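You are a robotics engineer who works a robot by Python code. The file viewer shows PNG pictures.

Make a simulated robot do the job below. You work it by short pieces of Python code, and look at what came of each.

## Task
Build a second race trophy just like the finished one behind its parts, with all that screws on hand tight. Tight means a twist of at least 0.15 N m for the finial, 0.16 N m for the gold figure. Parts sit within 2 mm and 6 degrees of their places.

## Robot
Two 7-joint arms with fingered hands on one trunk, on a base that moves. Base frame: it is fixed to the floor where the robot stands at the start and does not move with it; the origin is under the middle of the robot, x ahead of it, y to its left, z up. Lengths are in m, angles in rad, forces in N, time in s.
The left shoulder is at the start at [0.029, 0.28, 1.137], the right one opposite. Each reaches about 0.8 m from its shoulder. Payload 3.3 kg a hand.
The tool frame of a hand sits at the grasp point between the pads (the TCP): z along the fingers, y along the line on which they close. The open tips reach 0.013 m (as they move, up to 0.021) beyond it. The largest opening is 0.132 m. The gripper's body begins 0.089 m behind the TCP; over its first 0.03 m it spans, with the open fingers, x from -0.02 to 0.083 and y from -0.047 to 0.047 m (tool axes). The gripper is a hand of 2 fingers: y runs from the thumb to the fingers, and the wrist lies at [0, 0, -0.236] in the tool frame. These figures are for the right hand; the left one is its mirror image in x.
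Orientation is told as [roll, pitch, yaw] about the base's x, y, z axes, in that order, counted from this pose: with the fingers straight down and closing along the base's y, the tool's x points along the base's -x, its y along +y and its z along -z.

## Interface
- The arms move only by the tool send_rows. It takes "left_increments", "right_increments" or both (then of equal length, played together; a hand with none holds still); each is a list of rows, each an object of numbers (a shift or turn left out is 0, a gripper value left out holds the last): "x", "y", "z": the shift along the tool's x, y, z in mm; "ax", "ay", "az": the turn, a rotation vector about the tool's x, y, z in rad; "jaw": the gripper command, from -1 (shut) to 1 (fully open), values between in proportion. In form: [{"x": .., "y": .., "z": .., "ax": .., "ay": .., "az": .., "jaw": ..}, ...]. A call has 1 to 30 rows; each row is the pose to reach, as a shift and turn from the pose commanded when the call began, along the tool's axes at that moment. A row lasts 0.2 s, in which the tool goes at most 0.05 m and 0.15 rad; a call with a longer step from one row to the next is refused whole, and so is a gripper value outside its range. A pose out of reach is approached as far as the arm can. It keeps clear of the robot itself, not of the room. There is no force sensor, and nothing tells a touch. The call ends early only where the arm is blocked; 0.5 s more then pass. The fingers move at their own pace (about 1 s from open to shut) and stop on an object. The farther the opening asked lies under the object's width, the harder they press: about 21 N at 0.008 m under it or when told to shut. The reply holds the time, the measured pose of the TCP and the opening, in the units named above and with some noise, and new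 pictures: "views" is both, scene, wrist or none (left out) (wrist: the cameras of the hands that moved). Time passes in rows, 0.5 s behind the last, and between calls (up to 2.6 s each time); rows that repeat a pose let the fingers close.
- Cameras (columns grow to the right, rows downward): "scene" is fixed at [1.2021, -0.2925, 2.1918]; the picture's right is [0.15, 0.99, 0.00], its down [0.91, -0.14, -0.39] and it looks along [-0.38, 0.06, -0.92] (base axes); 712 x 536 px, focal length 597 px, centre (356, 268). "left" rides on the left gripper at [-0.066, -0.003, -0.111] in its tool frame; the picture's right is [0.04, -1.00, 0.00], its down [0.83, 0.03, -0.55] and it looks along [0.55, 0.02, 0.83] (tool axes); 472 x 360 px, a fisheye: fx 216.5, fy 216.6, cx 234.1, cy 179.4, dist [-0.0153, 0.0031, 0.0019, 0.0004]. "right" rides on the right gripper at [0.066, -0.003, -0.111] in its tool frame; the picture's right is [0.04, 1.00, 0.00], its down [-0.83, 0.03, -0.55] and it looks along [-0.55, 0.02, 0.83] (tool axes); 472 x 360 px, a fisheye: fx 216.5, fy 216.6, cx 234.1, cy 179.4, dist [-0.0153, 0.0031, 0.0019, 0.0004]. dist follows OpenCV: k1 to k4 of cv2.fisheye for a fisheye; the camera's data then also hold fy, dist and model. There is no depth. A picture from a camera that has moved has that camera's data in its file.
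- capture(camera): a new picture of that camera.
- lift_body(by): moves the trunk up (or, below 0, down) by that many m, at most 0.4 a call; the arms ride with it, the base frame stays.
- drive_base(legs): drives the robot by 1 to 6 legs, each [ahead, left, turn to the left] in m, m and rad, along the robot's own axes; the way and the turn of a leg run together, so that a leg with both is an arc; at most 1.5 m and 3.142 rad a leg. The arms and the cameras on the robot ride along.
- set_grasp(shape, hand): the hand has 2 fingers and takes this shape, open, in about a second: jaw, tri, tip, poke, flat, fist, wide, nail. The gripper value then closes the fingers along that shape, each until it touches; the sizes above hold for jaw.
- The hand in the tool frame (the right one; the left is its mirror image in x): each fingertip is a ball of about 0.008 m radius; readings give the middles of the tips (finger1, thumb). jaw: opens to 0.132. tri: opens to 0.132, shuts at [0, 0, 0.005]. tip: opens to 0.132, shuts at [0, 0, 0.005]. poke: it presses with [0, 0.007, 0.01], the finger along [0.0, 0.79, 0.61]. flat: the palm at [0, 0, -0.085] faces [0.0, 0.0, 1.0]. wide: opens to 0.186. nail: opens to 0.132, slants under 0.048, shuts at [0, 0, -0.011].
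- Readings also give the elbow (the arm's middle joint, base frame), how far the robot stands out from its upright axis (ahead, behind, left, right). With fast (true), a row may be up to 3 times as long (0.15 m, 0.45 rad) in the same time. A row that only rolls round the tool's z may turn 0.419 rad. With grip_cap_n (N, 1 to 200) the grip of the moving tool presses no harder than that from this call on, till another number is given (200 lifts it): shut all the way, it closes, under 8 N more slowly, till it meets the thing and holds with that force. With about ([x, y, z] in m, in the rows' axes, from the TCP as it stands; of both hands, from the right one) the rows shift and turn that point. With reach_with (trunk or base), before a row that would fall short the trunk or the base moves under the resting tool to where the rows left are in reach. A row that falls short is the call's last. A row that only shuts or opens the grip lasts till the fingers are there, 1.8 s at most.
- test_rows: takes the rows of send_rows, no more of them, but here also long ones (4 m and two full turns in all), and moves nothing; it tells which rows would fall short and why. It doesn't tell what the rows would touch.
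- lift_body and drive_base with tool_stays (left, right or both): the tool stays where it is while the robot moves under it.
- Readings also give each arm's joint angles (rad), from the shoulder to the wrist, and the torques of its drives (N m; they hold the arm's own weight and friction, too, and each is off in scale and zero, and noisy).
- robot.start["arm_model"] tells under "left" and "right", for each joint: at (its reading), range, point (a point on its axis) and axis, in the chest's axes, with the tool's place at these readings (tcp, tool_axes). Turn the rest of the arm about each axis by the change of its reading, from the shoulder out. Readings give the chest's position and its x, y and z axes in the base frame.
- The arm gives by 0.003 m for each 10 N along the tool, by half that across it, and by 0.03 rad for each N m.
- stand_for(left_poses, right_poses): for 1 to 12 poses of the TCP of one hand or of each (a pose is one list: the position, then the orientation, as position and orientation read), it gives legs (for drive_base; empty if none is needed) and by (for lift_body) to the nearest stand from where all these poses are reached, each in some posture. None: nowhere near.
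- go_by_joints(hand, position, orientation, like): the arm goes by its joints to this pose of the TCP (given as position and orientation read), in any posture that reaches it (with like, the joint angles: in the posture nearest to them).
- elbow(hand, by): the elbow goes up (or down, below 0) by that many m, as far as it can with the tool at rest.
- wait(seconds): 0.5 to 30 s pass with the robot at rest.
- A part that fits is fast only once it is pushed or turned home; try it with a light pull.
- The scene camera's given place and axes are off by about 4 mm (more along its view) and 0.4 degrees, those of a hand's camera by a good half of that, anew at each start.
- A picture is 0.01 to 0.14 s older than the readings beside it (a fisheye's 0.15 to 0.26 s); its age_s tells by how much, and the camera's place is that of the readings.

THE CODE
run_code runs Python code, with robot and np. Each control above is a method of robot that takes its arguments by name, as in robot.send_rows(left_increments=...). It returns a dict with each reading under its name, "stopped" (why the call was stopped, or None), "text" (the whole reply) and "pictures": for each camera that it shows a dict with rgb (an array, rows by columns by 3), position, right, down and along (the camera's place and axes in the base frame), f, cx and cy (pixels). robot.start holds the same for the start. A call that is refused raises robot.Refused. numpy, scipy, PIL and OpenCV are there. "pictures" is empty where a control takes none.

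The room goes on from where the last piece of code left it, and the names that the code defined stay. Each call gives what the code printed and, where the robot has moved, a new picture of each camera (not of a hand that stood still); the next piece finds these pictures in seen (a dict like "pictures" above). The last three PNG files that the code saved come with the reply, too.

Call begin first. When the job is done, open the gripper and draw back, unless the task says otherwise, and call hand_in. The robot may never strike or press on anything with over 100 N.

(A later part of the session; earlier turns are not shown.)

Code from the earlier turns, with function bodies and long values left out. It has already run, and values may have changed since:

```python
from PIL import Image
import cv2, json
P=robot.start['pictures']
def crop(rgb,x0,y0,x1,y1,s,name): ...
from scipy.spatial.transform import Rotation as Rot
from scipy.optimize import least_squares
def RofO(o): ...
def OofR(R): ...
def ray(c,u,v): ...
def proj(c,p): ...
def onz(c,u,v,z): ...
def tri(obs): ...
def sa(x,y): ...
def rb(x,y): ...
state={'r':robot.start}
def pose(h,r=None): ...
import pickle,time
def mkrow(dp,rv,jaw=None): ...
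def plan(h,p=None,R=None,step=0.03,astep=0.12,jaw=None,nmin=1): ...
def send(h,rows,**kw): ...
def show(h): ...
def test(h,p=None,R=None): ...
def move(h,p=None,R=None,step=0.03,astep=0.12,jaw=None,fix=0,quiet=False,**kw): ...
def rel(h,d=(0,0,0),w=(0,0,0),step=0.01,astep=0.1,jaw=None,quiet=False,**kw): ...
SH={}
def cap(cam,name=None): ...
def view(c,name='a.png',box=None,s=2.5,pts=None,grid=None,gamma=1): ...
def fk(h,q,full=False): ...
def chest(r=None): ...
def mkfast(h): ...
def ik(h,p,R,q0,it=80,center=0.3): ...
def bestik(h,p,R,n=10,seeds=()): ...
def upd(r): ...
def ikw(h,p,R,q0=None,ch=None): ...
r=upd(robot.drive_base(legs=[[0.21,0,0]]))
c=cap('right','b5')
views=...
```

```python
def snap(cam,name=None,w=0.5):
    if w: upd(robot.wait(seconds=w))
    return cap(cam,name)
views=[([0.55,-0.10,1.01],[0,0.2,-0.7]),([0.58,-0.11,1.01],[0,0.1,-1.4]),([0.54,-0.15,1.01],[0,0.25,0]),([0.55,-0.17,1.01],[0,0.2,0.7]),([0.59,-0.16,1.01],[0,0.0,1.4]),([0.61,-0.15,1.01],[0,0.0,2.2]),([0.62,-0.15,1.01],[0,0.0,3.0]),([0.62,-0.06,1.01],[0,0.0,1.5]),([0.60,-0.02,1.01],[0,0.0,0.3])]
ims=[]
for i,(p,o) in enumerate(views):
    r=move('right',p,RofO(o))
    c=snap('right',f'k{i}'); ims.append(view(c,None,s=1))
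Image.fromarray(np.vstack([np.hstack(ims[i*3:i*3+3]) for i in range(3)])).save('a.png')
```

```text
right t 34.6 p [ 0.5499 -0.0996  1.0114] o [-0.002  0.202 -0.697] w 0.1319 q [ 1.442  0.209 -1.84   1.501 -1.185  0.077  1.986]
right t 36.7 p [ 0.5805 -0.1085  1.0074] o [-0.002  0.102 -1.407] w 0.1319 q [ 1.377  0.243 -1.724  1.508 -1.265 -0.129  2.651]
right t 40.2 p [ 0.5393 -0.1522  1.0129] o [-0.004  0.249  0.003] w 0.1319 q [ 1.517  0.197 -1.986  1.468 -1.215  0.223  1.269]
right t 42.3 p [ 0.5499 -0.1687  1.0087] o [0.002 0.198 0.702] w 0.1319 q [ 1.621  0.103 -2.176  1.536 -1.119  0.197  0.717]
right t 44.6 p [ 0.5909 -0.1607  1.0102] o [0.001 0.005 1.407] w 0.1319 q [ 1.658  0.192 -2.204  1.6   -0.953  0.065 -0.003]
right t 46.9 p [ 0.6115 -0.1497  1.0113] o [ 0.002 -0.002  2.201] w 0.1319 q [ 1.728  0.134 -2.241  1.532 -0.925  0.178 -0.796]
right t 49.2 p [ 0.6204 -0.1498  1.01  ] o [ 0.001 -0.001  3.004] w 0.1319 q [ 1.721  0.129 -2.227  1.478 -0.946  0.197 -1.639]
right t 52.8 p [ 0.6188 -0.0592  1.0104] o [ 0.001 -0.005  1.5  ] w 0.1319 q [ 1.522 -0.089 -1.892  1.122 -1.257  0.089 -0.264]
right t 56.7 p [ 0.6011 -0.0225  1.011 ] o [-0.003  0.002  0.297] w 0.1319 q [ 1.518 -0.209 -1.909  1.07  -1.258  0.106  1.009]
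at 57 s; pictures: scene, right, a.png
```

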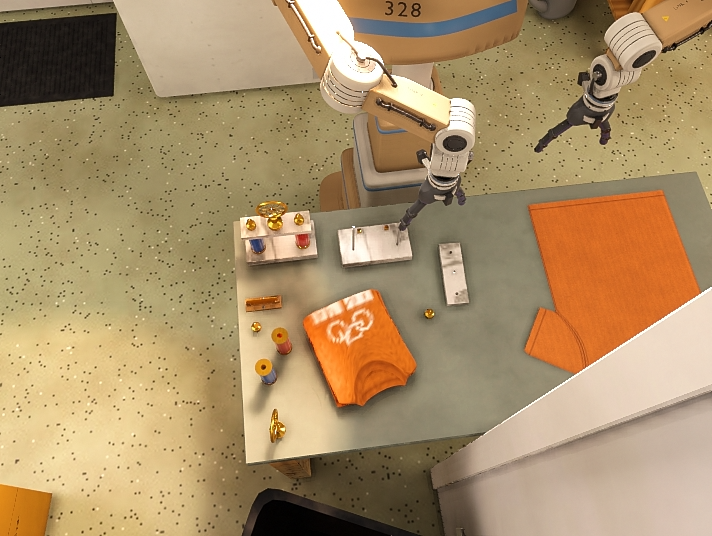

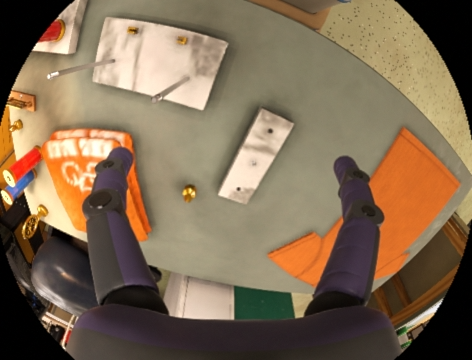

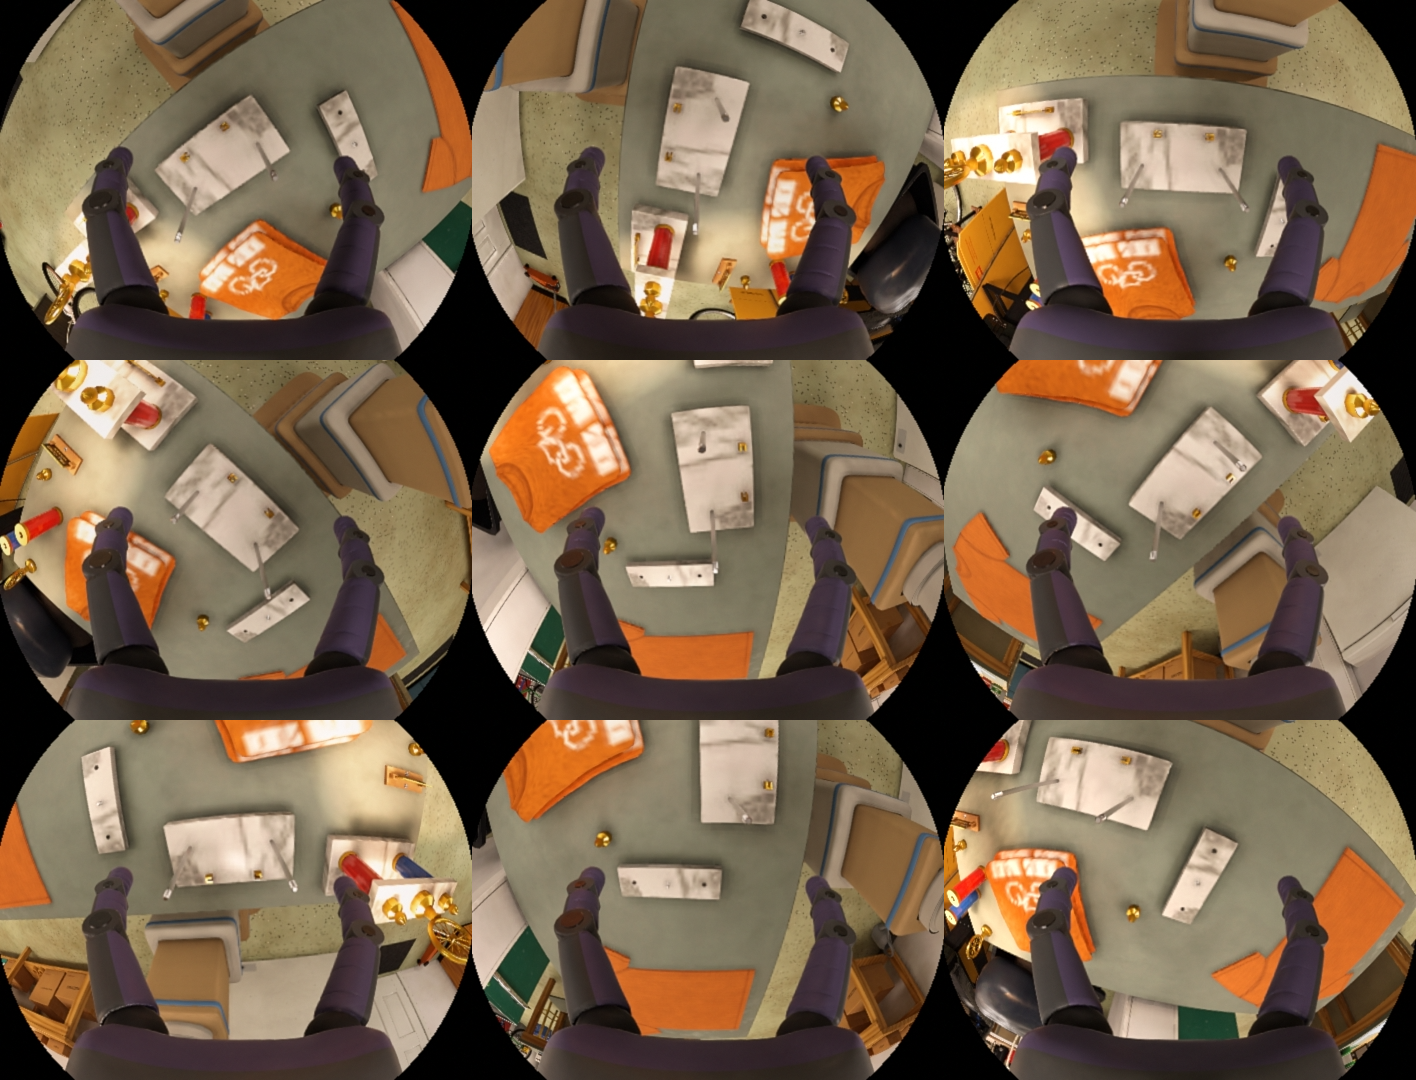

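```python
from scipy.ndimage import map_coordinates, gaussian_filter
HE={'right':np.zeros(6),'left':np.zeros(6)}
def cor(c,he=None,dv=None):
    """camera with mount correction (camera axes) and optional per-view correction"""
    if 'cam' not in c: return c
    he=HE[c['cam']] if he is None else he
    if dv is not None: he=he+dv
    M=np.array([c['right'],c['down'],c['along']]).T
    U,_,Vt=np.linalg.svd(M); M=U@Vt
    d=dict(c); d['position']=np.array(c['position'])+M@he[:3]; M2=M@Rot.from_rotvec(he[3:]).as_matrix()
    d['right'],d['down'],d['along']=M2.T; return d
def gray(c):
    if 'g' not in c: c['g']=gaussian_filter(np.asarray(c['rgb'],float).mean(2),0.6)
    return c['g']
MASK={}
m=np.ones((360,472),np.uint8)
for poly in([(100,142),(138,142),(136,215),(170,305),(300,305),(330,215),(328,150),(360,150),(392,205),(378,295),(420,360),(55,360),(92,295),(76,200)],):
    pass
cv2.fillPoly(m,[np.array([(106,142),(138,142),(134,215),(172,305),(172,360),(55,360),(92,295),(76,200)])],0)
cv2.fillPoly(m,[np.array([(328,150),(360,150),(392,205),(376,295),(420,360),(298,360),(298,305),(334,215)])],0)
m[304:]=0; yy,xx=np.mgrid[:360,:472]; m[np.hypot(xx-234,yy-180)>225]=0; m[:4]=0
MASK['open']=m
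def rect(r):
    cx,cy,z,yaw,W,L=r; a=np.array([np.cos(yaw),np.sin(yaw),0]); b=np.array([-np.sin(yaw),np.cos(yaw),0]); o=np.array([cx,cy,z])
    return np.array([o-a*W/2-b*L/2,o+a*W/2-b*L/2,o+a*W/2+b*L/2,o-a*W/2+b*L/2])
def rectsamples(r,n=14):
    C=rect(r); ts=np.linspace(.08,.92,n); Pn=[];T=[]
    for i in range(4):
        A,B=C[i],C[(i+1)%4]; Pn.append(A+ts[:,None]*(B-A)); T.append(np.tile((B-A)/np.linalg.norm(B-A),(n,1)))
    return np.vstack(Pn),np.vstack(T)
def findedges(c,Pn,T,ctr,rad=3,mask=None,thr=4,img=None,sign=1):
    g=gray(c) if img is None else img; cc=cor(c); uv=proj(cc,Pn); t=proj(cc,Pn+T*1e-3)-uv; t/=np.linalg.norm(t,axis=1)[:,None]
    n=np.c_[-t[:,1],t[:,0]]; sg=np.sign(((uv-proj(cc,ctr))*n).sum(1)); n*=sg[:,None]   # outward
    s=np.arange(-rad-1,rad+1.01,.1); out=[]
    for i in range(len(uv)):
        u,v=uv[i]
        if not(4<u<g.shape[1]-5 and 4<v<g.shape[0]-5) or (mask is not None and not mask[int(v),int(u)]): continue
        pr=np.mean([map_coordinates(g,[v+s*n[i,1]+k*t[i,1],u+s*n[i,0]+k*t[i,0]],order=3,prefilter=False) for k in(-1,0,1)],0)
        d=-np.gradient(pr,s)*sign; d[:10]=-99;d[-10:]=-99; j=d.argmax()
        if d[j]<thr or j<=10 or j>=len(s)-11: continue
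        out.append((i,*(uv[i]+s[j]*n[i]),*n[i]))
    return np.array(out).reshape(-1,5)
OBJ={'base':np.array([0.576,-0.150,0.839,-0.012,0.097,0.171]),'deck':np.array([0.68,0.030,0.826,np.pi/2-0.085,0.053,0.162])}
def overlay(names,objs,name='a.png',s=1.5,extra=None):
    ims=[]
    for nme in names:
        pts=[p for o in objs for p in rectsamples(OBJ[o],6)[0]]+(extra or [])
        ims.append(view(cor(SH[nme]),None,box=(60,0,410,300),s=s,pts=pts))
    while len(ims)%3: ims.append(ims[0]*0)
    Image.fromarray(np.vstack([np.hstack(ims[i:i+3]) for i in range(0,len(ims),3)])).save(name)
names=['b2','b3','b4','b5']+[f'k{i}' for i in range(9)]
overlay(names[1:10],['base','deck'])
```

```text
at 57 s; pictures: a.png
```

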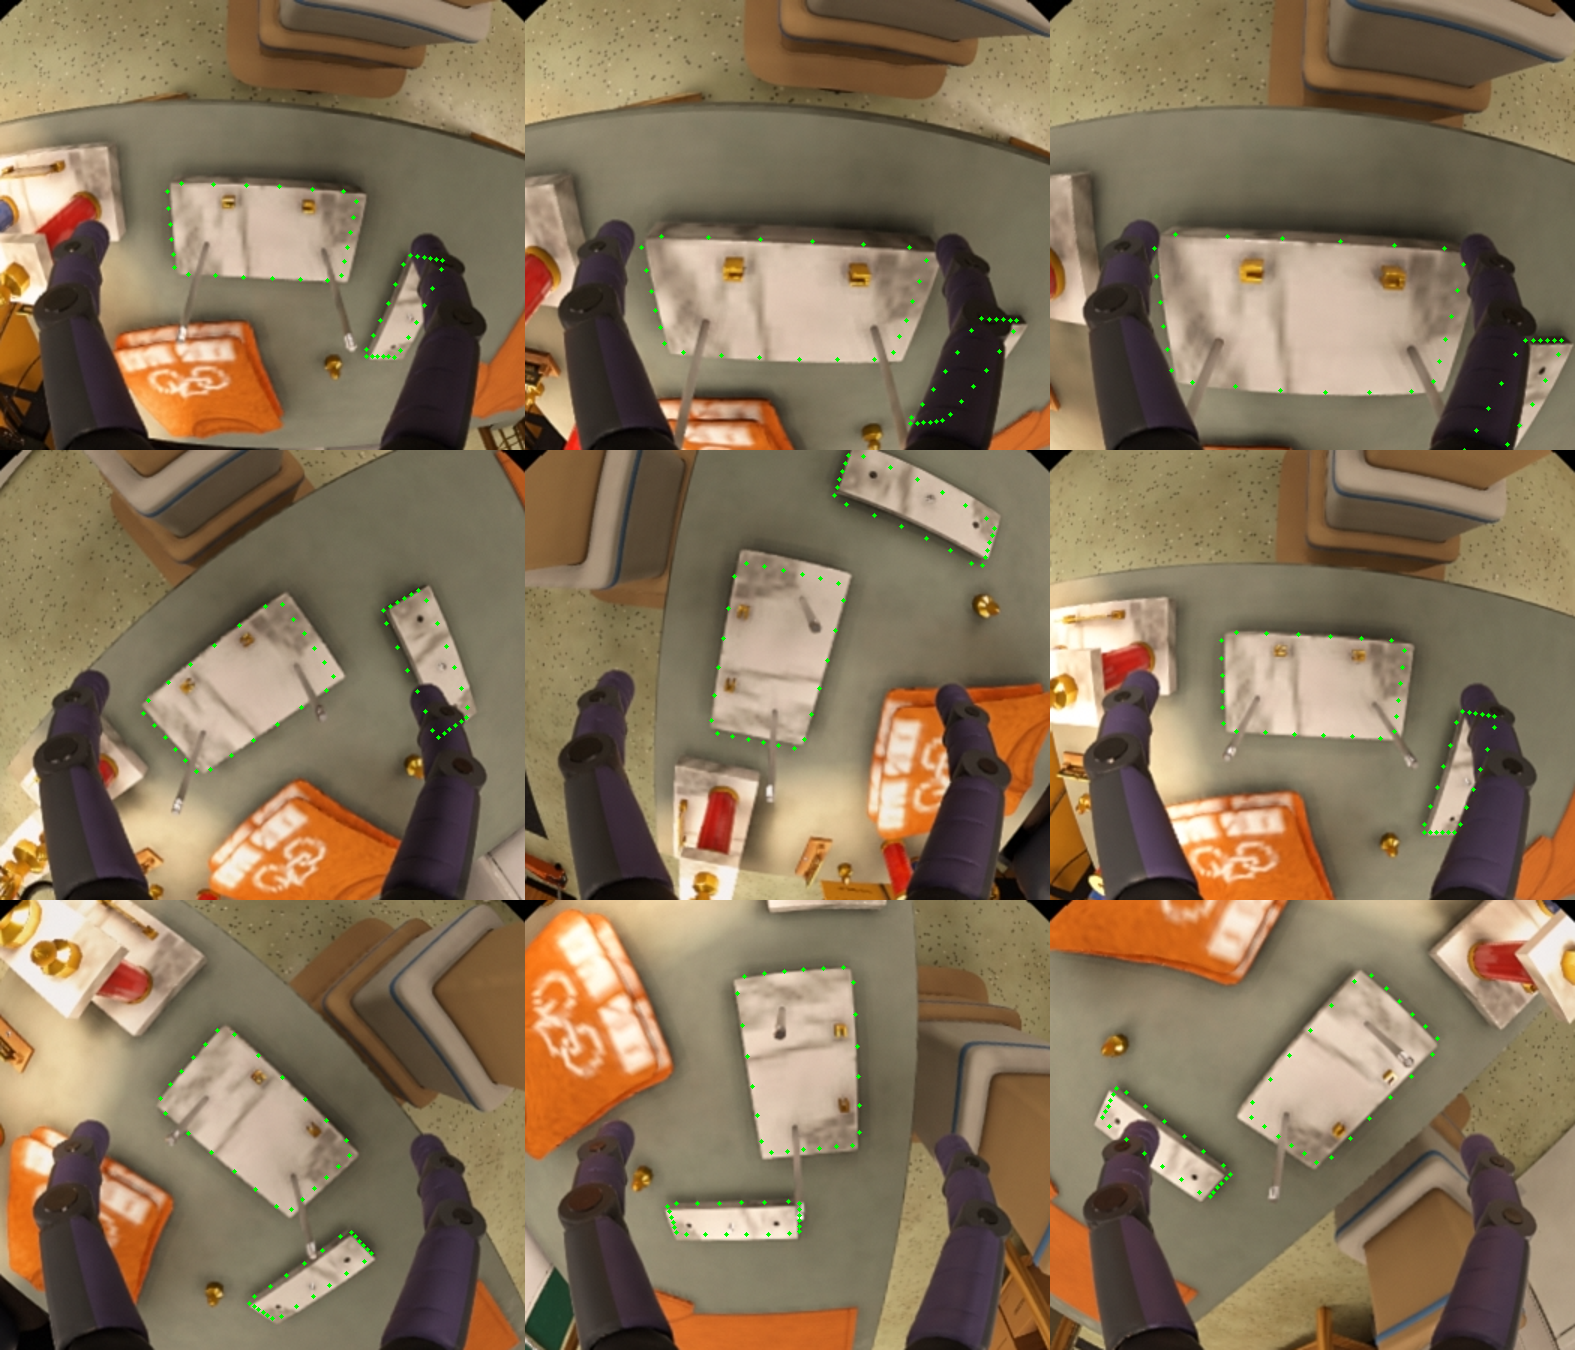

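```python
DV={}
def chroma(c):
    if 'ch' not in c:
        a=np.asarray(c['rgb'],float); c['ch']=gaussian_filter(a[...,0]*.5+a[...,2]*.5,0.6)
    return c['ch']
def ba(names,objs,cams=('right',),rads=(6,4,2.5,2),pv=True,fixobj=False,masks=None):
    for it,rad in enumerate(rads):
        obs=[]
        for vi,nme in enumerate(names):
            c=SH[nme]
            for o in objs:
                Pn,T=rectsamples(OBJ[o]); mk=MASK['open'] if c['cam']=='right' else MASK['openL']
                e=findedges(c,Pn,T,OBJ[o][:3],rad,mk,img=chroma(c))
                if len(e): obs.append((vi,o,e))
        nc=6*len(cams); no=6*len(objs); usepv=pv and it>=len(rads)-1
        def unpack(x):
            he=dict(HE); he.update({k:x[6*i:6*i+6] for i,k in enumerate(cams)})
            ob={o:(OBJ[o] if fixobj else x[nc+6*i:nc+6*i+6]) for i,o in enumerate(objs)}
            dv=x[nc+no:].reshape(-1,6) if usepv else np.zeros((len(names),6)); return he,ob,dv
        def res(x):
            he,ob,dv=unpack(x); cs=[cor(SH[n],he[SH[n]['cam']],dv[i]) for i,n in enumerate(names)]; sm={o:rectsamples(ob[o])[0] for o in objs}; out=[]
            for vi,o,e in obs:
                out.append(((proj(cs[vi],sm[o][e[:,0].astype(int)])-e[:,1:3])*e[:,3:5]).sum(1)/0.3)
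            out+=[he[k]/np.r_[[.002]*3,[.005]*3] for k in cams]
            if usepv: out.append((dv/np.r_[[.0002]*3,[.0007]*3]).ravel())
            return np.concatenate(out)
        x0=np.concatenate([HE[k] for k in cams]+[OBJ[o] for o in objs]+([np.zeros(6*len(names))] if usepv else []))
        r=least_squares(res,x0,loss='soft_l1' if it<2 else 'cauchy',f_scale=1.5,x_scale=1e-3,max_nfev=25)
        he,ob,dv=unpack(r.x); HE.update(he); OBJ.update(ob)
        n=sum(len(e) for _,_,e in obs); print(n,'med|res| px',np.median(np.abs(r.fun[:n]))*.3,{k:HE[k]*1e3 for k in cams},ob)
    if usepv: print(np.round(dv*1e3,2))
    J=r.jac; 
    if not fixobj: print('sd',np.sqrt(np.diag(np.linalg.inv(J.T@J)))[:nc+no]*1e3)
OBJ['base'][1]+=0.004; OBJ['deck'][1]+=0.006
t=time.time(); ba(names,['base','deck']); print(time.time()-t)
overlay(names[1:10],['base','deck'])
```

```text
1212 med|res| px 0.2394027983303958 {'right': array([-0.55  ,  0.03  ,  1.9536, -7.795 ,  4.9574, -1.2247])} {'base': array([ 0.5776, -0.1433,  0.8415, -0.0136,  0.0962,  0.1749]), 'deck': array([0.6817, 0.0373, 0.8325, 1.4994, 0.0526, 0.1612])}
1188 med|res| px 0.22538625043439334 {'right': array([-0.5247, -0.0775,  2.0233, -7.8286,  5.0107, -1.3294])} {'base': array([ 0.5777, -0.1433,  0.8412, -0.0137,  0.0963,  0.175 ]), 'deck': array([0.6816, 0.0374, 0.8322, 1.4999, 0.0526, 0.1612])}
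1188 med|res| px 0.2149791916729131 {'right': array([-0.5372,  0.0591,  1.8193, -7.8127,  4.9439, -0.7727])} {'base': array([ 0.5776, -0.1433,  0.8416, -0.0136,  0.0962,  0.1749]), 'deck': array([0.6817, 0.0374, 0.8323, 1.4992, 0.0526, 0.1612])}
1189 med|res| px 0.09635091929909263 {'right': array([-0.5548, -0.4317,  4.7744, -3.5135,  5.037 , -1.4574])} {'base': array([ 0.5776, -0.1432,  0.8378, -0.0142,  0.0964,  0.1751]), 'deck': array([0.6816, 0.0374, 0.8292, 1.4992, 0.0526, 0.1609])}
[[-0.08  1.13  0.06 -0.34 -1.25 -0.22]
 [ 0.14 -0.01  0.24  0.73  0.18 -0.7 ]
 [-0.05 -0.09  0.16  5.08 -0.28  0.28]
 [ 0.03 -0.04  0.5   0.11 -0.47  4.69]
 [ 0.12  0.18 -0.3  -0.82  0.48 -0.31]
 [-0.11  0.13 -0.31 -0.07 -0.06  0.34]
 [ 0.07 -0.16 -0.15  1.46  0.32 -0.07]
 [ 0.01  1.43  0.01 -0.48  0.34 -0.19]
 [-0.01  0.52 -0.39 -0.41  0.11  0.05]
 [ 0.53 -0.03  0.11  0.14 -0.    0.55]
 [-0.12 -0.54  1.02  0.26 -0.28 -0.09]
 [ 0.01 -0.09  0.05  0.28  0.46 -0.23]
 [-0.2  -0.01 -0.16 -0.42 -0.09  0.27]]
sd [0.2704 0.6679 1.0776 0.7486 1.074  1.5671 0.1594 0.1504 1.4134 1.8467 0.1593 0.2848 0.3332 0.3818 1.4424 2.024  0.1275 0.2893]
6.23300838470459
at 57 s; pictures: a.png
```

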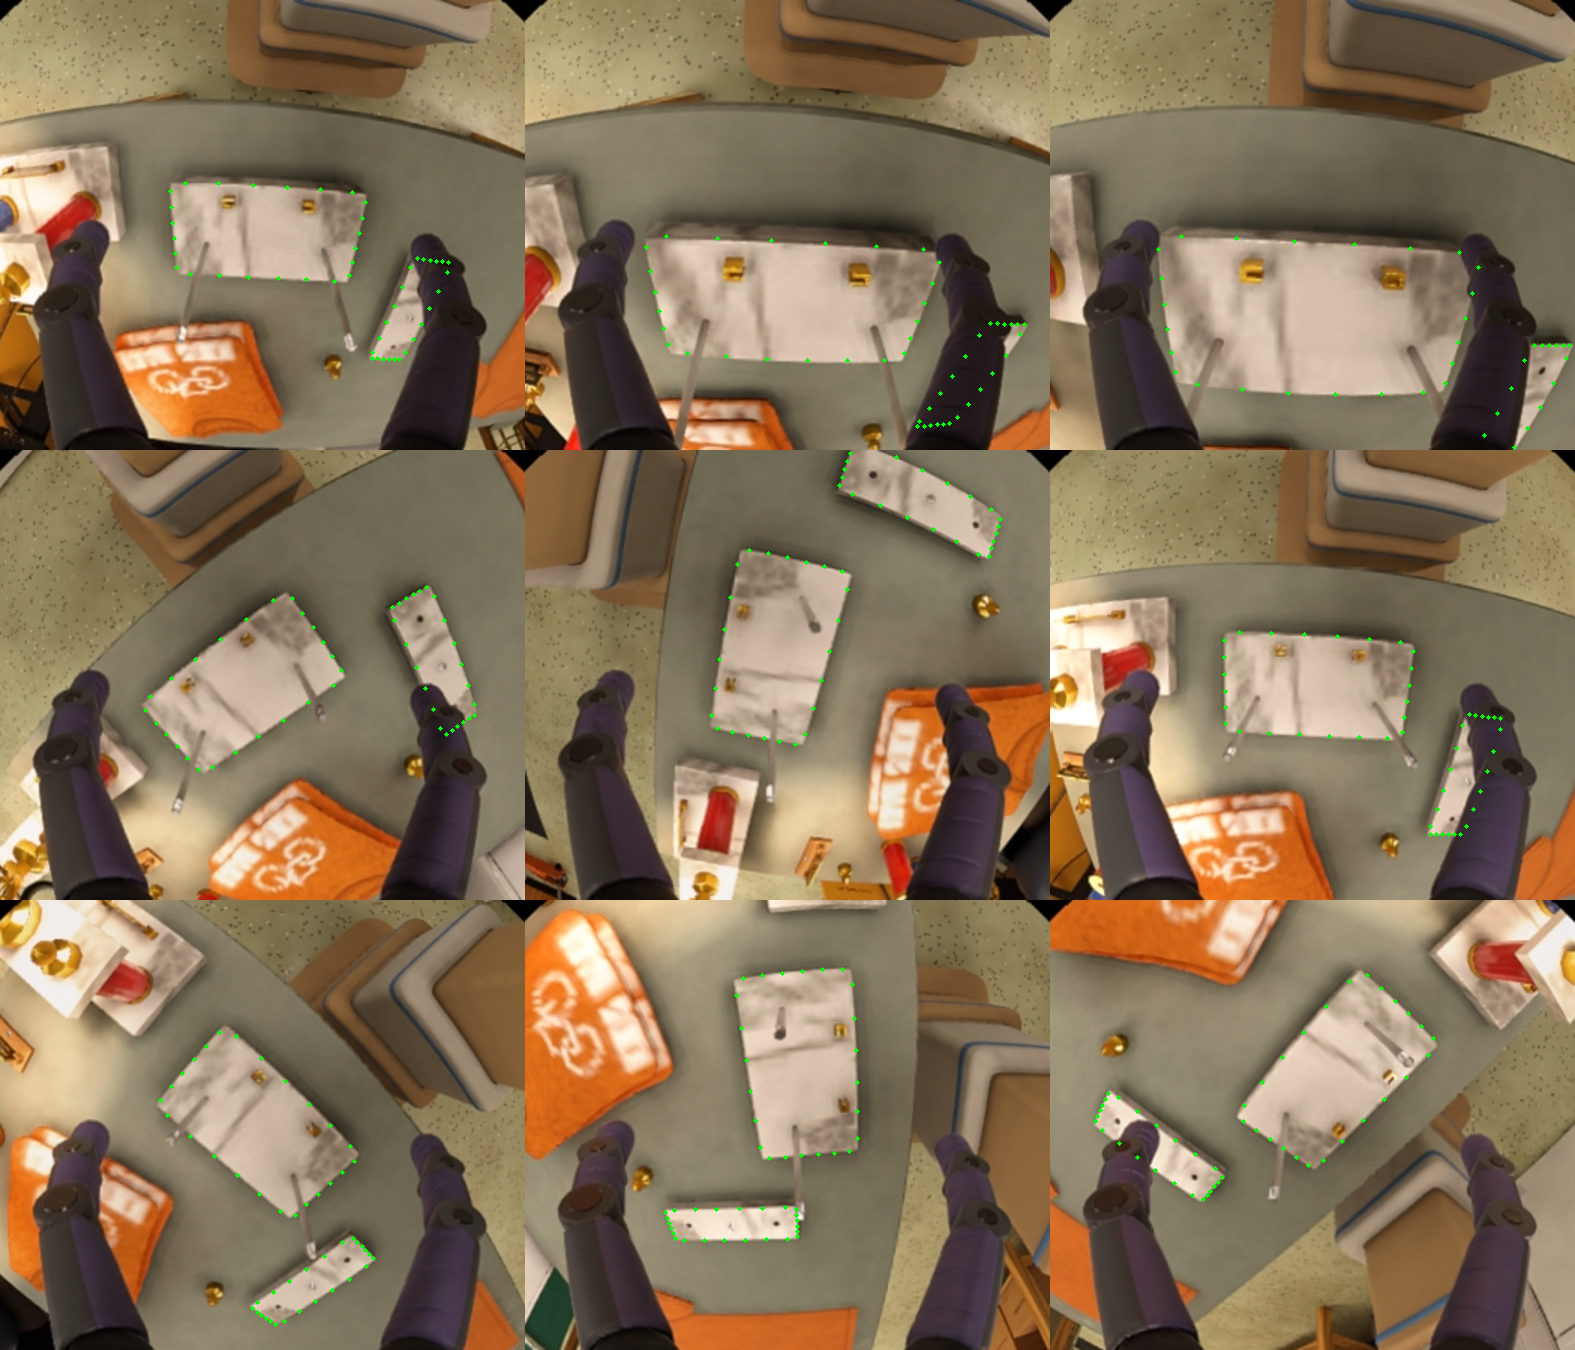

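```python
def ballring(c,ctr,r,n=40):
    d=ctr-np.array(c['position']); D=np.linalg.norm(d); d/=D
    a=np.cross(d,[0.3,0.2,1]);a/=np.linalg.norm(a);b=np.cross(d,a); t=np.linspace(0,2*np.pi,n,endpoint=False)
    return ctr-d*r*r/D+r*np.sqrt(1-r*r/D/D)*(np.cos(t)[:,None]*a+np.sin(t)[:,None]*b)
c=SH['k1']; tips=np.array(robot.start['right_fingertips'])
rows=[]
for he in(np.zeros(6),np.array([-0.54,0.06,1.8,-7.8,4.9,-0.8])*1e-3,HE['right']):
    cc=cor(c,he); pts=[p for t in tips for p in ballring(cc,c['tp']+c['tR']@t,0.008,24)]
    rows.append(np.hstack([view(cc,None,(100,138,145,178),10,pts),view(cc,None,(322,148,367,188),10,pts)]))
Image.fromarray(np.vstack(rows)).save('a.png')
for n in names:
    c=SH[n]; print(n,c['tR'].T@(c['position']-c['tp']),c['tR'].T@c['along'],c['tR'].T@c['right'],c['age_s'])
```

```text
b2 [ 0.0658 -0.003  -0.11  ] [-0.5536  0.0237  0.8324] [ 0.0412  0.9991 -0.001 ] 0.197
b3 [ 0.0671 -0.0029 -0.1096] [-0.5545  0.0215  0.832 ] [0.0404 0.9992 0.001 ] 0.203
b4 [ 0.0667 -0.0035 -0.1092] [-0.5545  0.023   0.8319] [ 0.0407  0.9991 -0.0005] 0.205
b5 [ 0.0661 -0.004  -0.1088] [-0.5539  0.0242  0.8323] [ 0.0432  0.9991 -0.0003] 0.207
k0 [ 0.064  -0.0033 -0.1085] [-0.5527  0.0241  0.8331] [ 0.0408  0.9992 -0.0018] 0.178
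k1 [ 0.0635 -0.0027 -0.1113] [-0.5528  0.0231  0.833 ] [ 0.0413  0.9992 -0.0001] 0.191
k2 [ 0.0635 -0.0028 -0.1101] [-0.5527  0.0226  0.8331] [0.0413 0.9992 0.0004] 0.2
k3 [ 0.0659 -0.0037 -0.1101] [-0.5504  0.0238  0.8346] [0.0441 0.999  0.0005] 0.203
k4 [ 0.0668 -0.0021 -0.1097] [-0.5537  0.0219  0.8325] [0.0419 0.9991 0.0017] 0.207
k5 [ 0.0663 -0.0034 -0.1105] [-0.5529  0.023   0.833 ] [0.0422 0.9991 0.0004] 0.177
k6 [ 0.0666 -0.0012 -0.1118] [-0.5531  0.022   0.8328] [ 0.0394  0.9992 -0.0003] 0.181
k7 [ 0.0655 -0.0044 -0.1101] [-0.5523  0.0221  0.8334] [ 0.0391  0.9992 -0.0005] 0.186
k8 [ 0.0653 -0.0023 -0.1096] [-0.5536  0.0247  0.8324] [ 0.0416  0.9991 -0.002 ] 0.209
at 57 s; pictures: a.png
```

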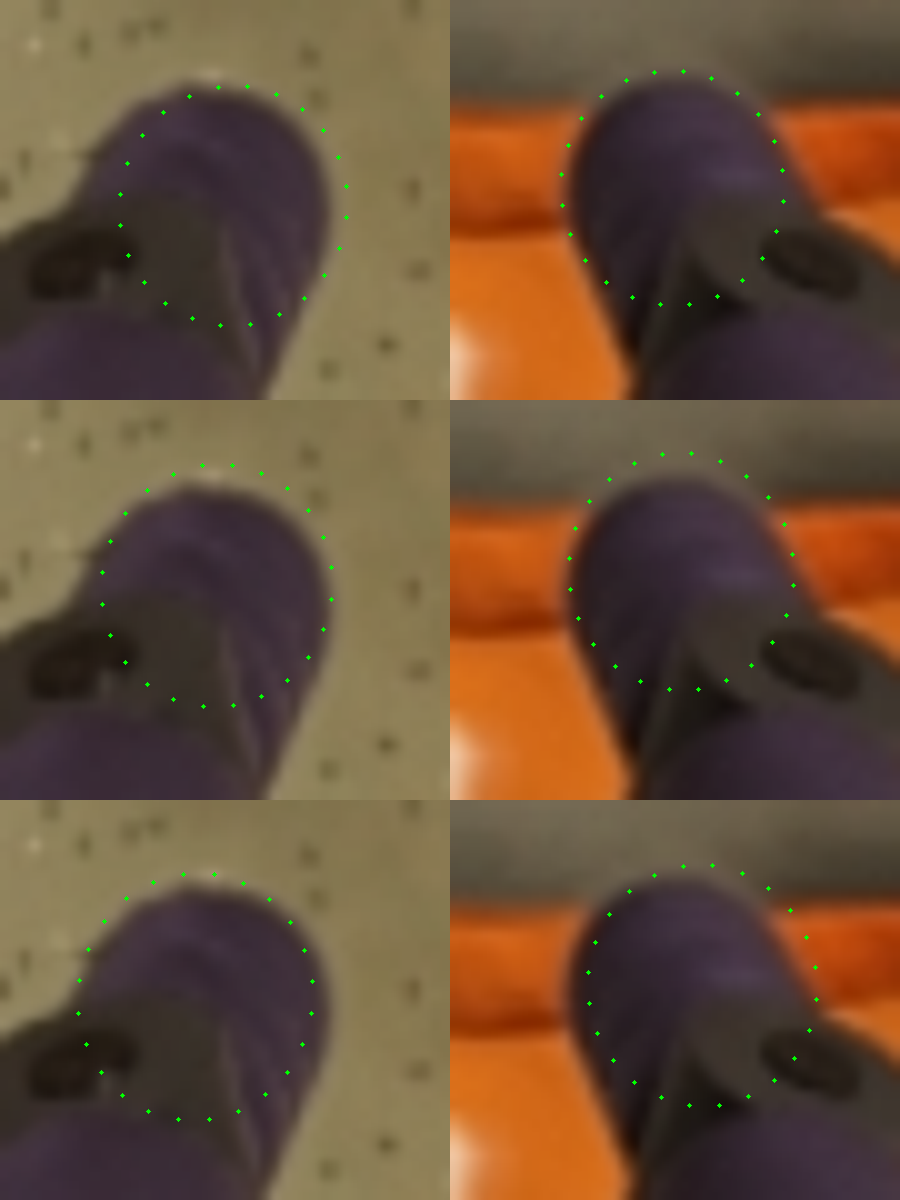

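```python
def camM(c):
    M=np.array([c['right'],c['down'],c['along']]).T; U,_,Vt=np.linalg.svd(M); return U@Vt
Ms=[SH[n]['tR'].T@camM(SH[n]) for n in SH if SH[n].get('cam')=='right']
MR=Rot.from_matrix(Ms).mean().as_matrix(); print(MR.T, np.mean([SH[n]['tR'].T@(SH[n]['position']-SH[n]['tp']) for n in SH if SH[n].get('cam')=='right'],0))
ML=np.diag([-1,1,1])@MR@np.diag([-1,1,1]); print(ML.T)
MOUNT={'right':(np.array([0.0659,-0.003,-0.1106]),MR),'left':(np.array([-0.0659,-0.003,-0.1106]),ML)}
def toolof(c):
    t,M=MOUNT[c['cam']]; R=camM(c)@M.T; return np.array(c['position'])-R@t,R
def toolcam(h,he=None):
    """camera expressed in tool frame"""
    t,M=MOUNT[h]; c={k:P[h][k] for k in('f','fy','cx','cy','dist','model')}; c.update(position=t,right=M[:,0],down=M[:,1],along=M[:,2],cam=h); return cor(c,he)
def tipobs(h,nms):
    g=np.mean([gray(SH[n]) for n in nms],0); tc=toolcam(h); out=[]
    for t in np.array([[0,0.0745,0.005],[0,-0.0745,0.005]]):
        ring=ballring(tc,t,0.008,60); uv=proj(tc,ring); ctr=proj(tc,t); s=np.arange(-4,4.01,.1)
        for q in uv:
            n=(q-ctr)/np.linalg.norm(q-ctr); sg=np.sign(234-ctr[0])
            ang=np.arctan2(-n[1],n[0]*sg)
            if not(-0.1<ang<1.9): continue
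            pr=map_coordinates(g,[q[1]+s*n[1],q[0]+s*n[0]],order=3,prefilter=False); j=np.gradient(pr).argmax(); out.append((t,q+s[j]*n))
    return out
def tipres(h,he,obs):
    tc=toolcam(h,he); out=[]
    for t,uv in obs:
        o,d=ray(tc,*uv); v=t-o; out.append(np.linalg.norm(v-d*(v@d))-0.008)
    return np.array(out)
TO={'right':tipobs('right',names)}
for he in(np.zeros(6),np.array([-0.54,0.06,1.8,-7.8,4.9,-0.8])*1e-3,HE['right']): print(np.round(tipres('right',he,TO['right'])*1e3,1))
def ba(names,objs,cams=('right',),rads=(3,2),pv=(0.0002,0.0007),fixobj=False,usetips=True):
    for it,rad in enumerate(rads):
        obs=[]
        for vi,nme in enumerate(names):
            c=SH[nme]
            for o in objs:
                Pn,T=rectsamples(OBJ[o]); mk=MASK['open'] if c['cam']=='right' else MASK['openL']
                e=findedges(c,Pn,T,OBJ[o][:3],rad,mk,img=chroma(c))
                if len(e): obs.append((vi,o,e))
        nc=6*len(cams); no=6*len(objs); usepv=pv and it>=len(rads)-1
        def unpack(x):
            he=dict(HE); he.update({k:x[6*i:6*i+6] for i,k in enumerate(cams)})
            ob={o:(OBJ[o] if fixobj else x[nc+6*i:nc+6*i+6]) for i,o in enumerate(objs)}
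            dv=x[nc+no:].reshape(-1,6) if usepv else np.zeros((len(names),6)); return he,ob,dv
        def res(x):
            he,ob,dv=unpack(x); cs=[cor(SH[n],he[SH[n]['cam']],dv[i]) for i,n in enumerate(names)]; sm={o:rectsamples(ob[o])[0] for o in objs}; out=[]
            for vi,o,e in obs:
                z=((proj(cs[vi],sm[o][e[:,0].astype(int)])-e[:,1:3])*e[:,3:5]).sum(1)/0.3
                out.append(np.sign(z)*np.sqrt(np.log1p(z*z))*0.6)
            out+=[he[k]/np.r_[[.0015]*3,[.004]*3] for k in cams]
            if usetips: out+=[tipres(k,he[k],TO[k])/0.0008 for k in cams]
            if usepv: out.append((dv/np.r_[[pv[0]]*3,[pv[1]]*3]).ravel())
            return np.concatenate(out)
        x0=np.concatenate([HE[k] for k in cams]+[OBJ[o] for o in objs]+([np.zeros(6*len(names))] if usepv else []))
        r=least_squares(res,x0,x_scale=1e-3,max_nfev=25)
        he,ob,dv=unpack(r.x); HE.update(he); OBJ.update(ob)
        n=sum(len(e) for _,_,e in obs); print(n,'med|res| px',np.median(np.sqrt(np.expm1((r.fun[:n]/.6)**2)))*.3,{k:HE[k]*1e3 for k in cams},ob)
    if usepv: print(np.round(dv*1e3,2))
    J=r.jac
    if not fixobj: print('sd',np.sqrt(np.diag(np.linalg.inv(J.T@J)))[:nc+no]*1e3)
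ba(names,['base','deck']); print(np.round(tipres('right',HE['right'],TO['right'])*1e3,1))
```

```text
[[ 0.0414  0.9991 -0.0001]
 [-0.8322  0.0345 -0.5534]
 [-0.5529  0.023   0.8329]] [ 0.0658 -0.003  -0.1102]
[[ 0.0414 -0.9991  0.0001]
 [ 0.8322  0.0345 -0.5534]
 [ 0.5529  0.023   0.8329]]
[-0.8 -0.7 -0.4 -0.2  0.2  0.6  0.8  1.1  1.2  1.4  1.6  1.7  1.8  1.9  2.   2.1  2.1  2.   2.1  3.3  3.2  3.2  2.9  2.6  2.3  2.2  1.9  1.6  1.3  1.   0.7
  0.4 -0.  -0.4 -0.7 -1.  -1.3 -1.6 -1.7]
[-0.2 -0.2 -0.1 -0.   0.2  0.4  0.5  0.6  0.6  0.7  0.8  0.7  0.7  0.7  0.7  0.8  0.7  0.7  0.7  1.5  1.4  1.5  1.3  1.1  0.9  0.9  0.8  0.6  0.5  0.4  0.3
  0.2  0.  -0.1 -0.2 -0.3 -0.4 -0.5 -0.4]
[1.  1.2 1.4 1.5 1.8 2.  2.1 2.2 2.2 2.1 2.1 2.  1.9 1.7 1.6 1.5 1.3 1.  0.9 1.4 1.6 1.8 1.7 1.7 1.7 1.8 1.8 1.8 1.8 1.8 1.7 1.7 1.5 1.4 1.3 1.2 1.  0.8 0.8]
1189 med|res| px 0.21976500102347293 {'right': array([-0.3463,  0.8924,  1.7624, -6.2795,  4.3153, -0.5532])} {'base': array([ 0.5776, -0.1433,  0.8426, -0.0139,  0.0959,  0.1744]), 'deck': array([0.6817, 0.0374, 0.8328, 1.4986, 0.0526, 0.161 ])}
1189 med|res| px 0.11271056539130195 {'right': array([-0.5094,  1.2544,  2.2176, -4.3948,  4.9694, -1.2923])} {'base': array([ 0.5777, -0.1433,  0.842 , -0.0137,  0.096 ,  0.1744]), 'deck': array([0.6815, 0.0369, 0.8331, 1.4996, 0.0525, 0.1606])}
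[[-0.14  0.25  0.11 -1.39 -0.97  0.08]
 [ 0.05  0.04  0.12  0.08  0.06 -0.24]
 [-0.07 -0.21  0.14  0.69 -0.23  0.06]
 [-0.04 -0.11  0.03  0.24 -0.23  0.43]
 [ 0.1  -0.02 -0.18  0.13  0.62 -0.25]
 [-0.05 -0.   -0.21  0.4   0.15  0.05]
 [ 0.06 -0.31 -0.06  1.26  0.24 -0.14]
 [-0.01  0.38 -0.   -1.55  0.16 -0.13]
 [-0.03  0.21 -0.08 -0.83 -0.13 -0.01]
 [ 0.16 -0.05  0.01  0.22  0.53  0.32]
 [-0.05 -0.18  0.21  0.3   0.1   0.15]
 [ 0.04 -0.15 -0.02  0.56  0.24 -0.02]
 [-0.21  0.01 -0.1   0.04 -0.75 -0.27]]
sd [0.2326 0.1997 0.3114 0.7487 0.8852 1.1231 0.1127 0.1121 0.397  1.5293 0.1478 0.2235 0.2775 0.2928 0.5302 2.0633 0.1685 0.269 ]
[ 0.  -0.  -0.  -0.   0.1  0.2  0.2  0.2  0.2  0.1  0.2  0.1  0.  -0.  -0.   0.1 -0.  -0.1 -0.   0.7  0.6  0.6  0.4  0.2  0.1  0.1  0.  -0.  -0.  -0.1 -0.1
 -0.1 -0.2 -0.2 -0.2 -0.2 -0.2 -0.2 -0. ]
at 57 s; pictures: none, as the robot has not moved
```

```python
def pose(h,r=None):
    c=dict(robot.capture(camera=h)['pictures'][h]); c['cam']=h; return toolof(c)
def cap(cam,name=None):
    c=dict(robot.capture(camera=cam)['pictures'][cam])
    if cam!='scene': c['cam']=cam; c['tp'],c['tR']=toolof(c)
    if name: SH[name]=c
    return c
def show(h):
    r=state['r']; p,R=pose(h); print(h,'t',r['time_s'],'p',p,'o',OofR(R),'w',r[h+'_gripper_width'],'q',np.round(r[h+'_joint angles'],2))
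t=time.time()
for i in range(3): show('right')
print(time.time()-t)
def ortho(c,o,a,b,W,H,res=0.0002,tick=0.005,label='',pts=None,gamma=1):
    """plane through o, picture right = a, picture up = b; W,H in m"""
    o=np.array(o,float);a=np.array(a,float);b=np.array(b,float)
    nx,ny=int(round(W/res)),int(round(H/res)); X=(np.arange(nx)-nx/2)*res; Y=-(np.arange(ny)-ny/2)*res
    G=o+X[None,:,None]*a+Y[:,None,None]*b
    cs=c if isinstance(c,list) else [c]; acc=0
    for k in cs:
        uv=proj(cor(k),G).astype(np.float32)
        acc=acc+cv2.remap(np.asarray(k['rgb'],np.float32),uv[...,0],uv[...,1],cv2.INTER_CUBIC)
    im=(255*(np.clip(acc/len(cs),0,255)/255)**gamma).astype(np.uint8).copy()
    if tick:
        for k in range(-int(W/2/tick),int(W/2/tick)+1):
            x=int(round(nx/2+k*tick/res)); cv2.line(im,(x,0),(x,12 if k==0 else 6),(0,255,255),1); cv2.line(im,(x,ny-1),(x,ny-(12 if k==0 else 6)),(0,255,255),1)
            for l in range(-int(H/2/tick),int(H/2/tick)+1):
                y=int(round(ny/2+l*tick/res))
                if 0<=x<nx and 0<=y<ny: cv2.circle(im,(x,y),2 if k==0 and l==0 else 1,(0,255,255) if k or l else (255,0,255),-1)
        for l in range(-int(H/2/tick),int(H/2/tick)+1):
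            y=int(round(ny/2+l*tick/res)); cv2.line(im,(0,y),(12 if l==0 else 6,y),(0,255,255),1)
    for q in (pts if pts is not None else []):
        cv2.circle(im,(int(round(nx/2+(q-o)@a/res)),int(round(ny/2-(q-o)@b/res))),2,(0,255,0),-1)
    if label: cv2.putText(im,label,(14,24),0,.5,(255,255,255),1)
    return im
def sheet(ims,nc,name='a.png'):
    ims=list(ims)
    while len(ims)%nc: ims.append(ims[0]*0)
    Image.fromarray(np.vstack([np.hstack(ims[i:i+nc]) for i in range(0,len(ims),nc)])).save(name)
def frame(r): 
    a=np.array([np.cos(r[3]),np.sin(r[3]),0]); return r[:3].copy(),a,np.array([-a[1],a[0],0])
Z=np.array([0,0,1.])
B0,BA,BB=frame(OBJ['base'])
sheet([ortho(SH[n],B0-0.035*BA+0.010*Z,-BB,BA,0.1,0.03,0.00014,label=n) for n in['b3','b4','b5','k1','k2','k4','k5','k6']],2,'a.png')
sheet([ortho(SH[n],B0+0.011*BA+0.06*Z,-BB,Z,0.14,0.16,0.0003,label=n) for n in['b3','k2','k6']],3,'b.png')
D0,DA,DB=frame(OBJ['deck'])
sheet([ortho(SH[n],D0,-DB,DA,0.17,0.06,0.00025,label=n) for n in['k1','k4','k6','k7','k8','k3']],2,'c.png')
```

```text
right t 57.2 p [ 0.6013 -0.0214  1.01  ] o [-0.002   0.0033  0.2981] w 0.1319 q [ 1.52 -0.21 -1.91  1.07 -1.26  0.11  1.01]
right t 57.2 p [ 0.6013 -0.0214  1.01  ] o [-0.002   0.0033  0.2981] w 0.1319 q [ 1.52 -0.21 -1.91  1.07 -1.26  0.11  1.01]
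right t 57.2 p [ 0.6013 -0.0214  1.01  ] o [-0.002   0.0033  0.2981] w 0.1319 q [ 1.52 -0.21 -1.91  1.07 -1.26  0.11  1.01]
3.616454839706421
at 57 s; pictures: a.png, b.png, c.png
```

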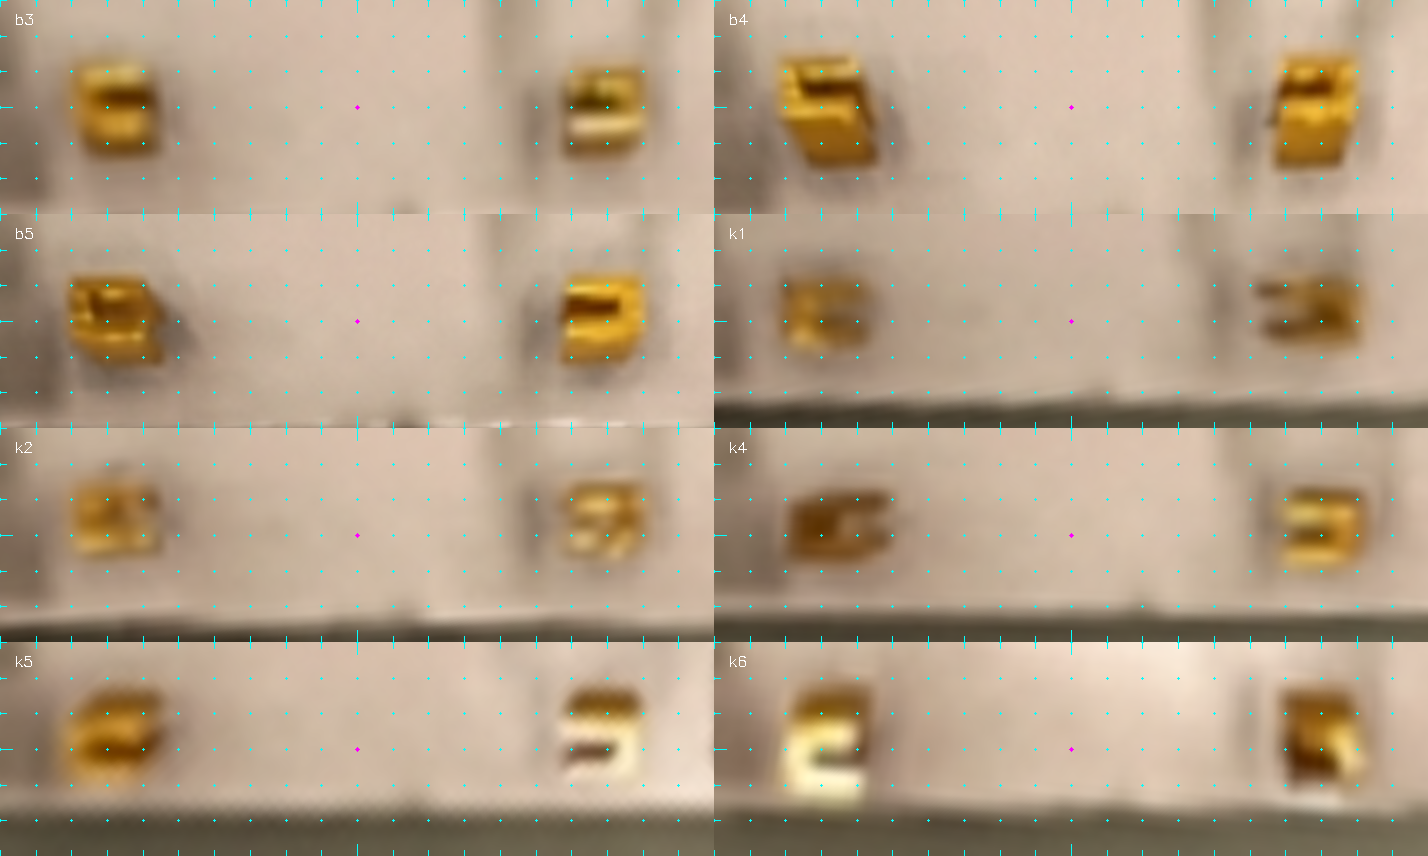

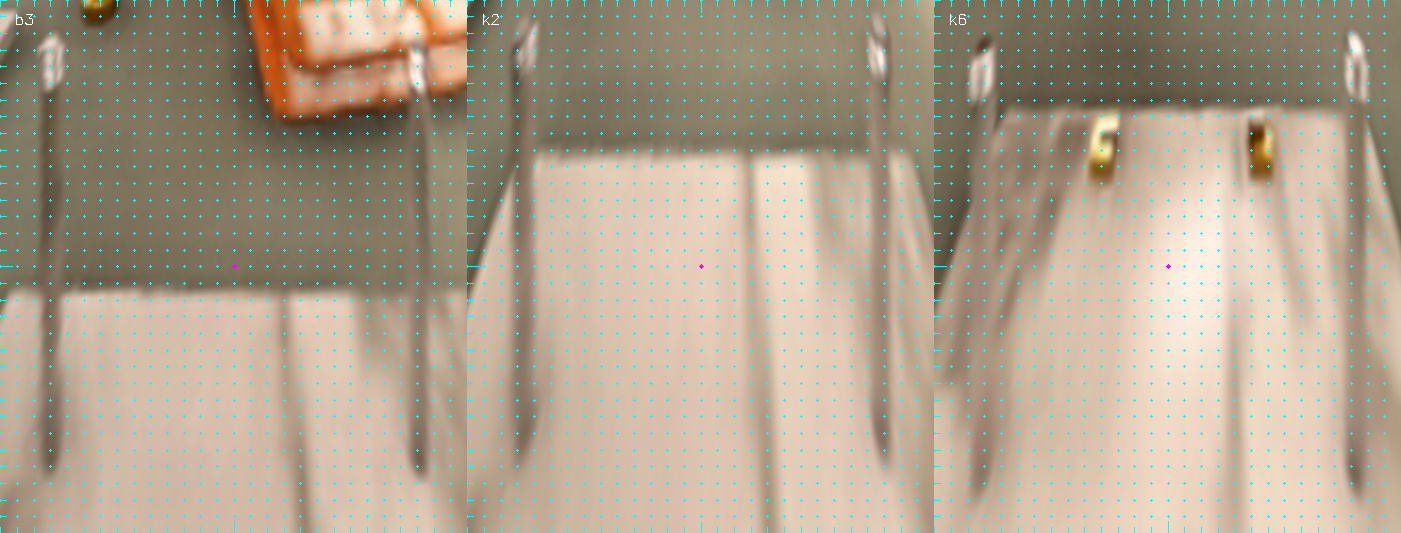

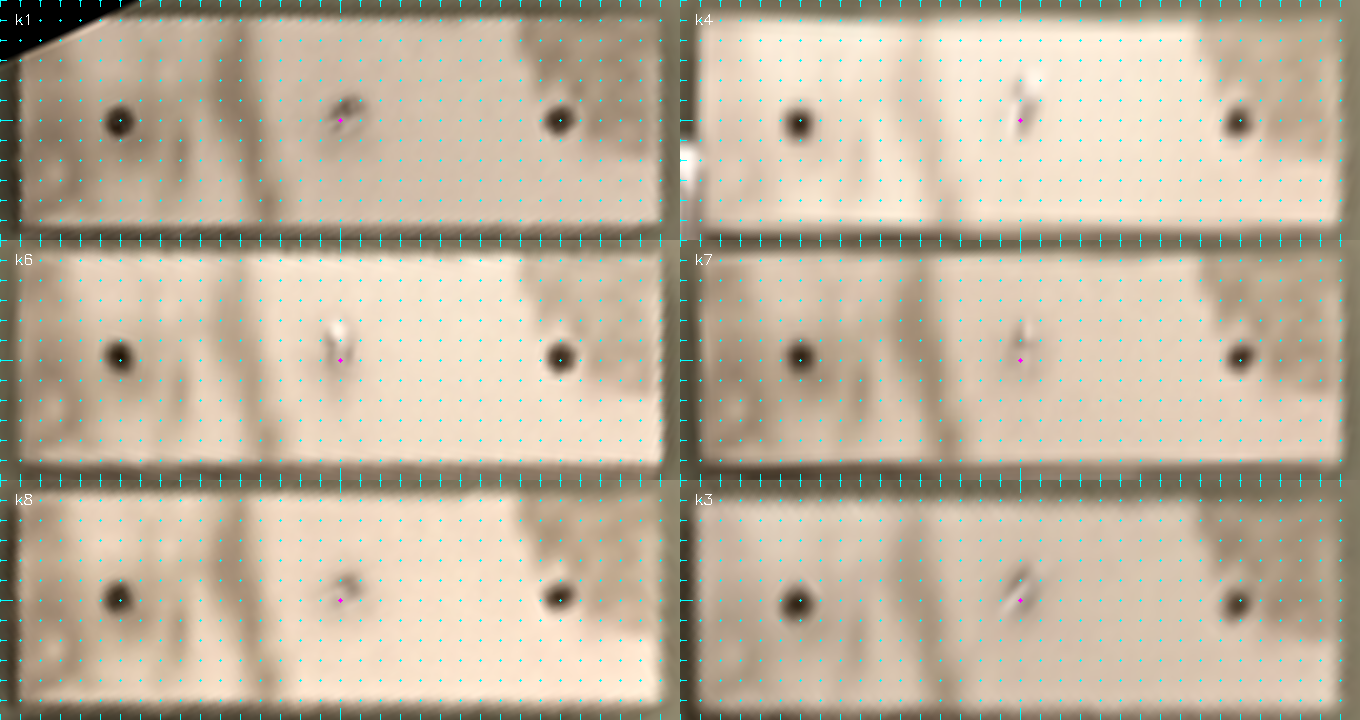

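```python
def facing(c,p):
    d=np.array(p)-np.array(cor(c)['position']); d[2]=0; d/=np.linalg.norm(d); return np.array([d[1],-d[0],0])
def rodfit(names,p0,zs,dia=0.005):
    p=np.r_[p0[:2],0,0].astype(float)
    for it in range(3):
        A=[];b=[]
        for n in names:
            c=SH[n]; cc=cor(c); g=gray(c); a=facing(c,p0)
            for z in zs:
                q=np.array([p[0]+p[2]*(z-.9),p[1]+p[3]*(z-.9),z]); uv=proj(cc,q)
                if not(0<uv[0]<471 and 0<uv[1]<359) or not MASK['open' if c['cam']=='right' else 'openL'][int(uv[1]),int(uv[0])]: continue
                s=np.arange(-.008,.00801,.0002); U=proj(cc,q+s[:,None]*a); pr=map_coordinates(g,[U[:,1],U[:,0]],order=3,prefilter=False)
                if abs(pr[:6].mean()-pr[-6:].mean())>15: continue
                bg=np.linspace(pr[:6].mean(),pr[-6:].mean(),len(s)); w=np.clip(bg-pr,0,None)
                if w.max()<25: continue
                w=np.clip(w-w.max()*.3,0,w.max()*.4); off=(w*s).sum()/w.sum(); A.append([a[0],a[1],a[0]*(z-.9),a[1]*(z-.9)]); b.append(off)
        A=np.array(A);b=np.array(b); r=least_squares(lambda x:np.r_[A@x-b,(p[2:]+x[2:])*0.3],np.zeros(4),loss='soft_l1',f_scale=3e-4); p+=r.x
    print(len(b),p,np.std(r.fun)); return p
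RODS=[rodfit(names[1:],B0+0.013*BA+s*0.055*BB,np.arange(.85,.95,.004)) for s in(-1,1)]
for p in RODS: print((np.r_[p[:2],0]-B0)@BA,(np.r_[p[:2],0]-B0)@BB)
ims=[]
for p in RODS:
    for n in['b3','k0','k1','k3','k4','k5','k6','k8']:
        q=np.r_[p[:2],0.96]; ims.append(ortho(SH[n],q,facing(SH[n],q),Z,0.025,0.05,0.00015,label=n))
sheet(ims,8)
```

```text
91 [ 0.5888 -0.1987 -0.0007 -0.0002] 0.0004999949596747826
133 [ 0.5905 -0.0883  0.0002  0.0009] 0.0003777751469381315
0.011902478118673164 -0.05526598010417876
0.012021174440906376 0.05510508662372395
at 57 s; pictures: a.png
```

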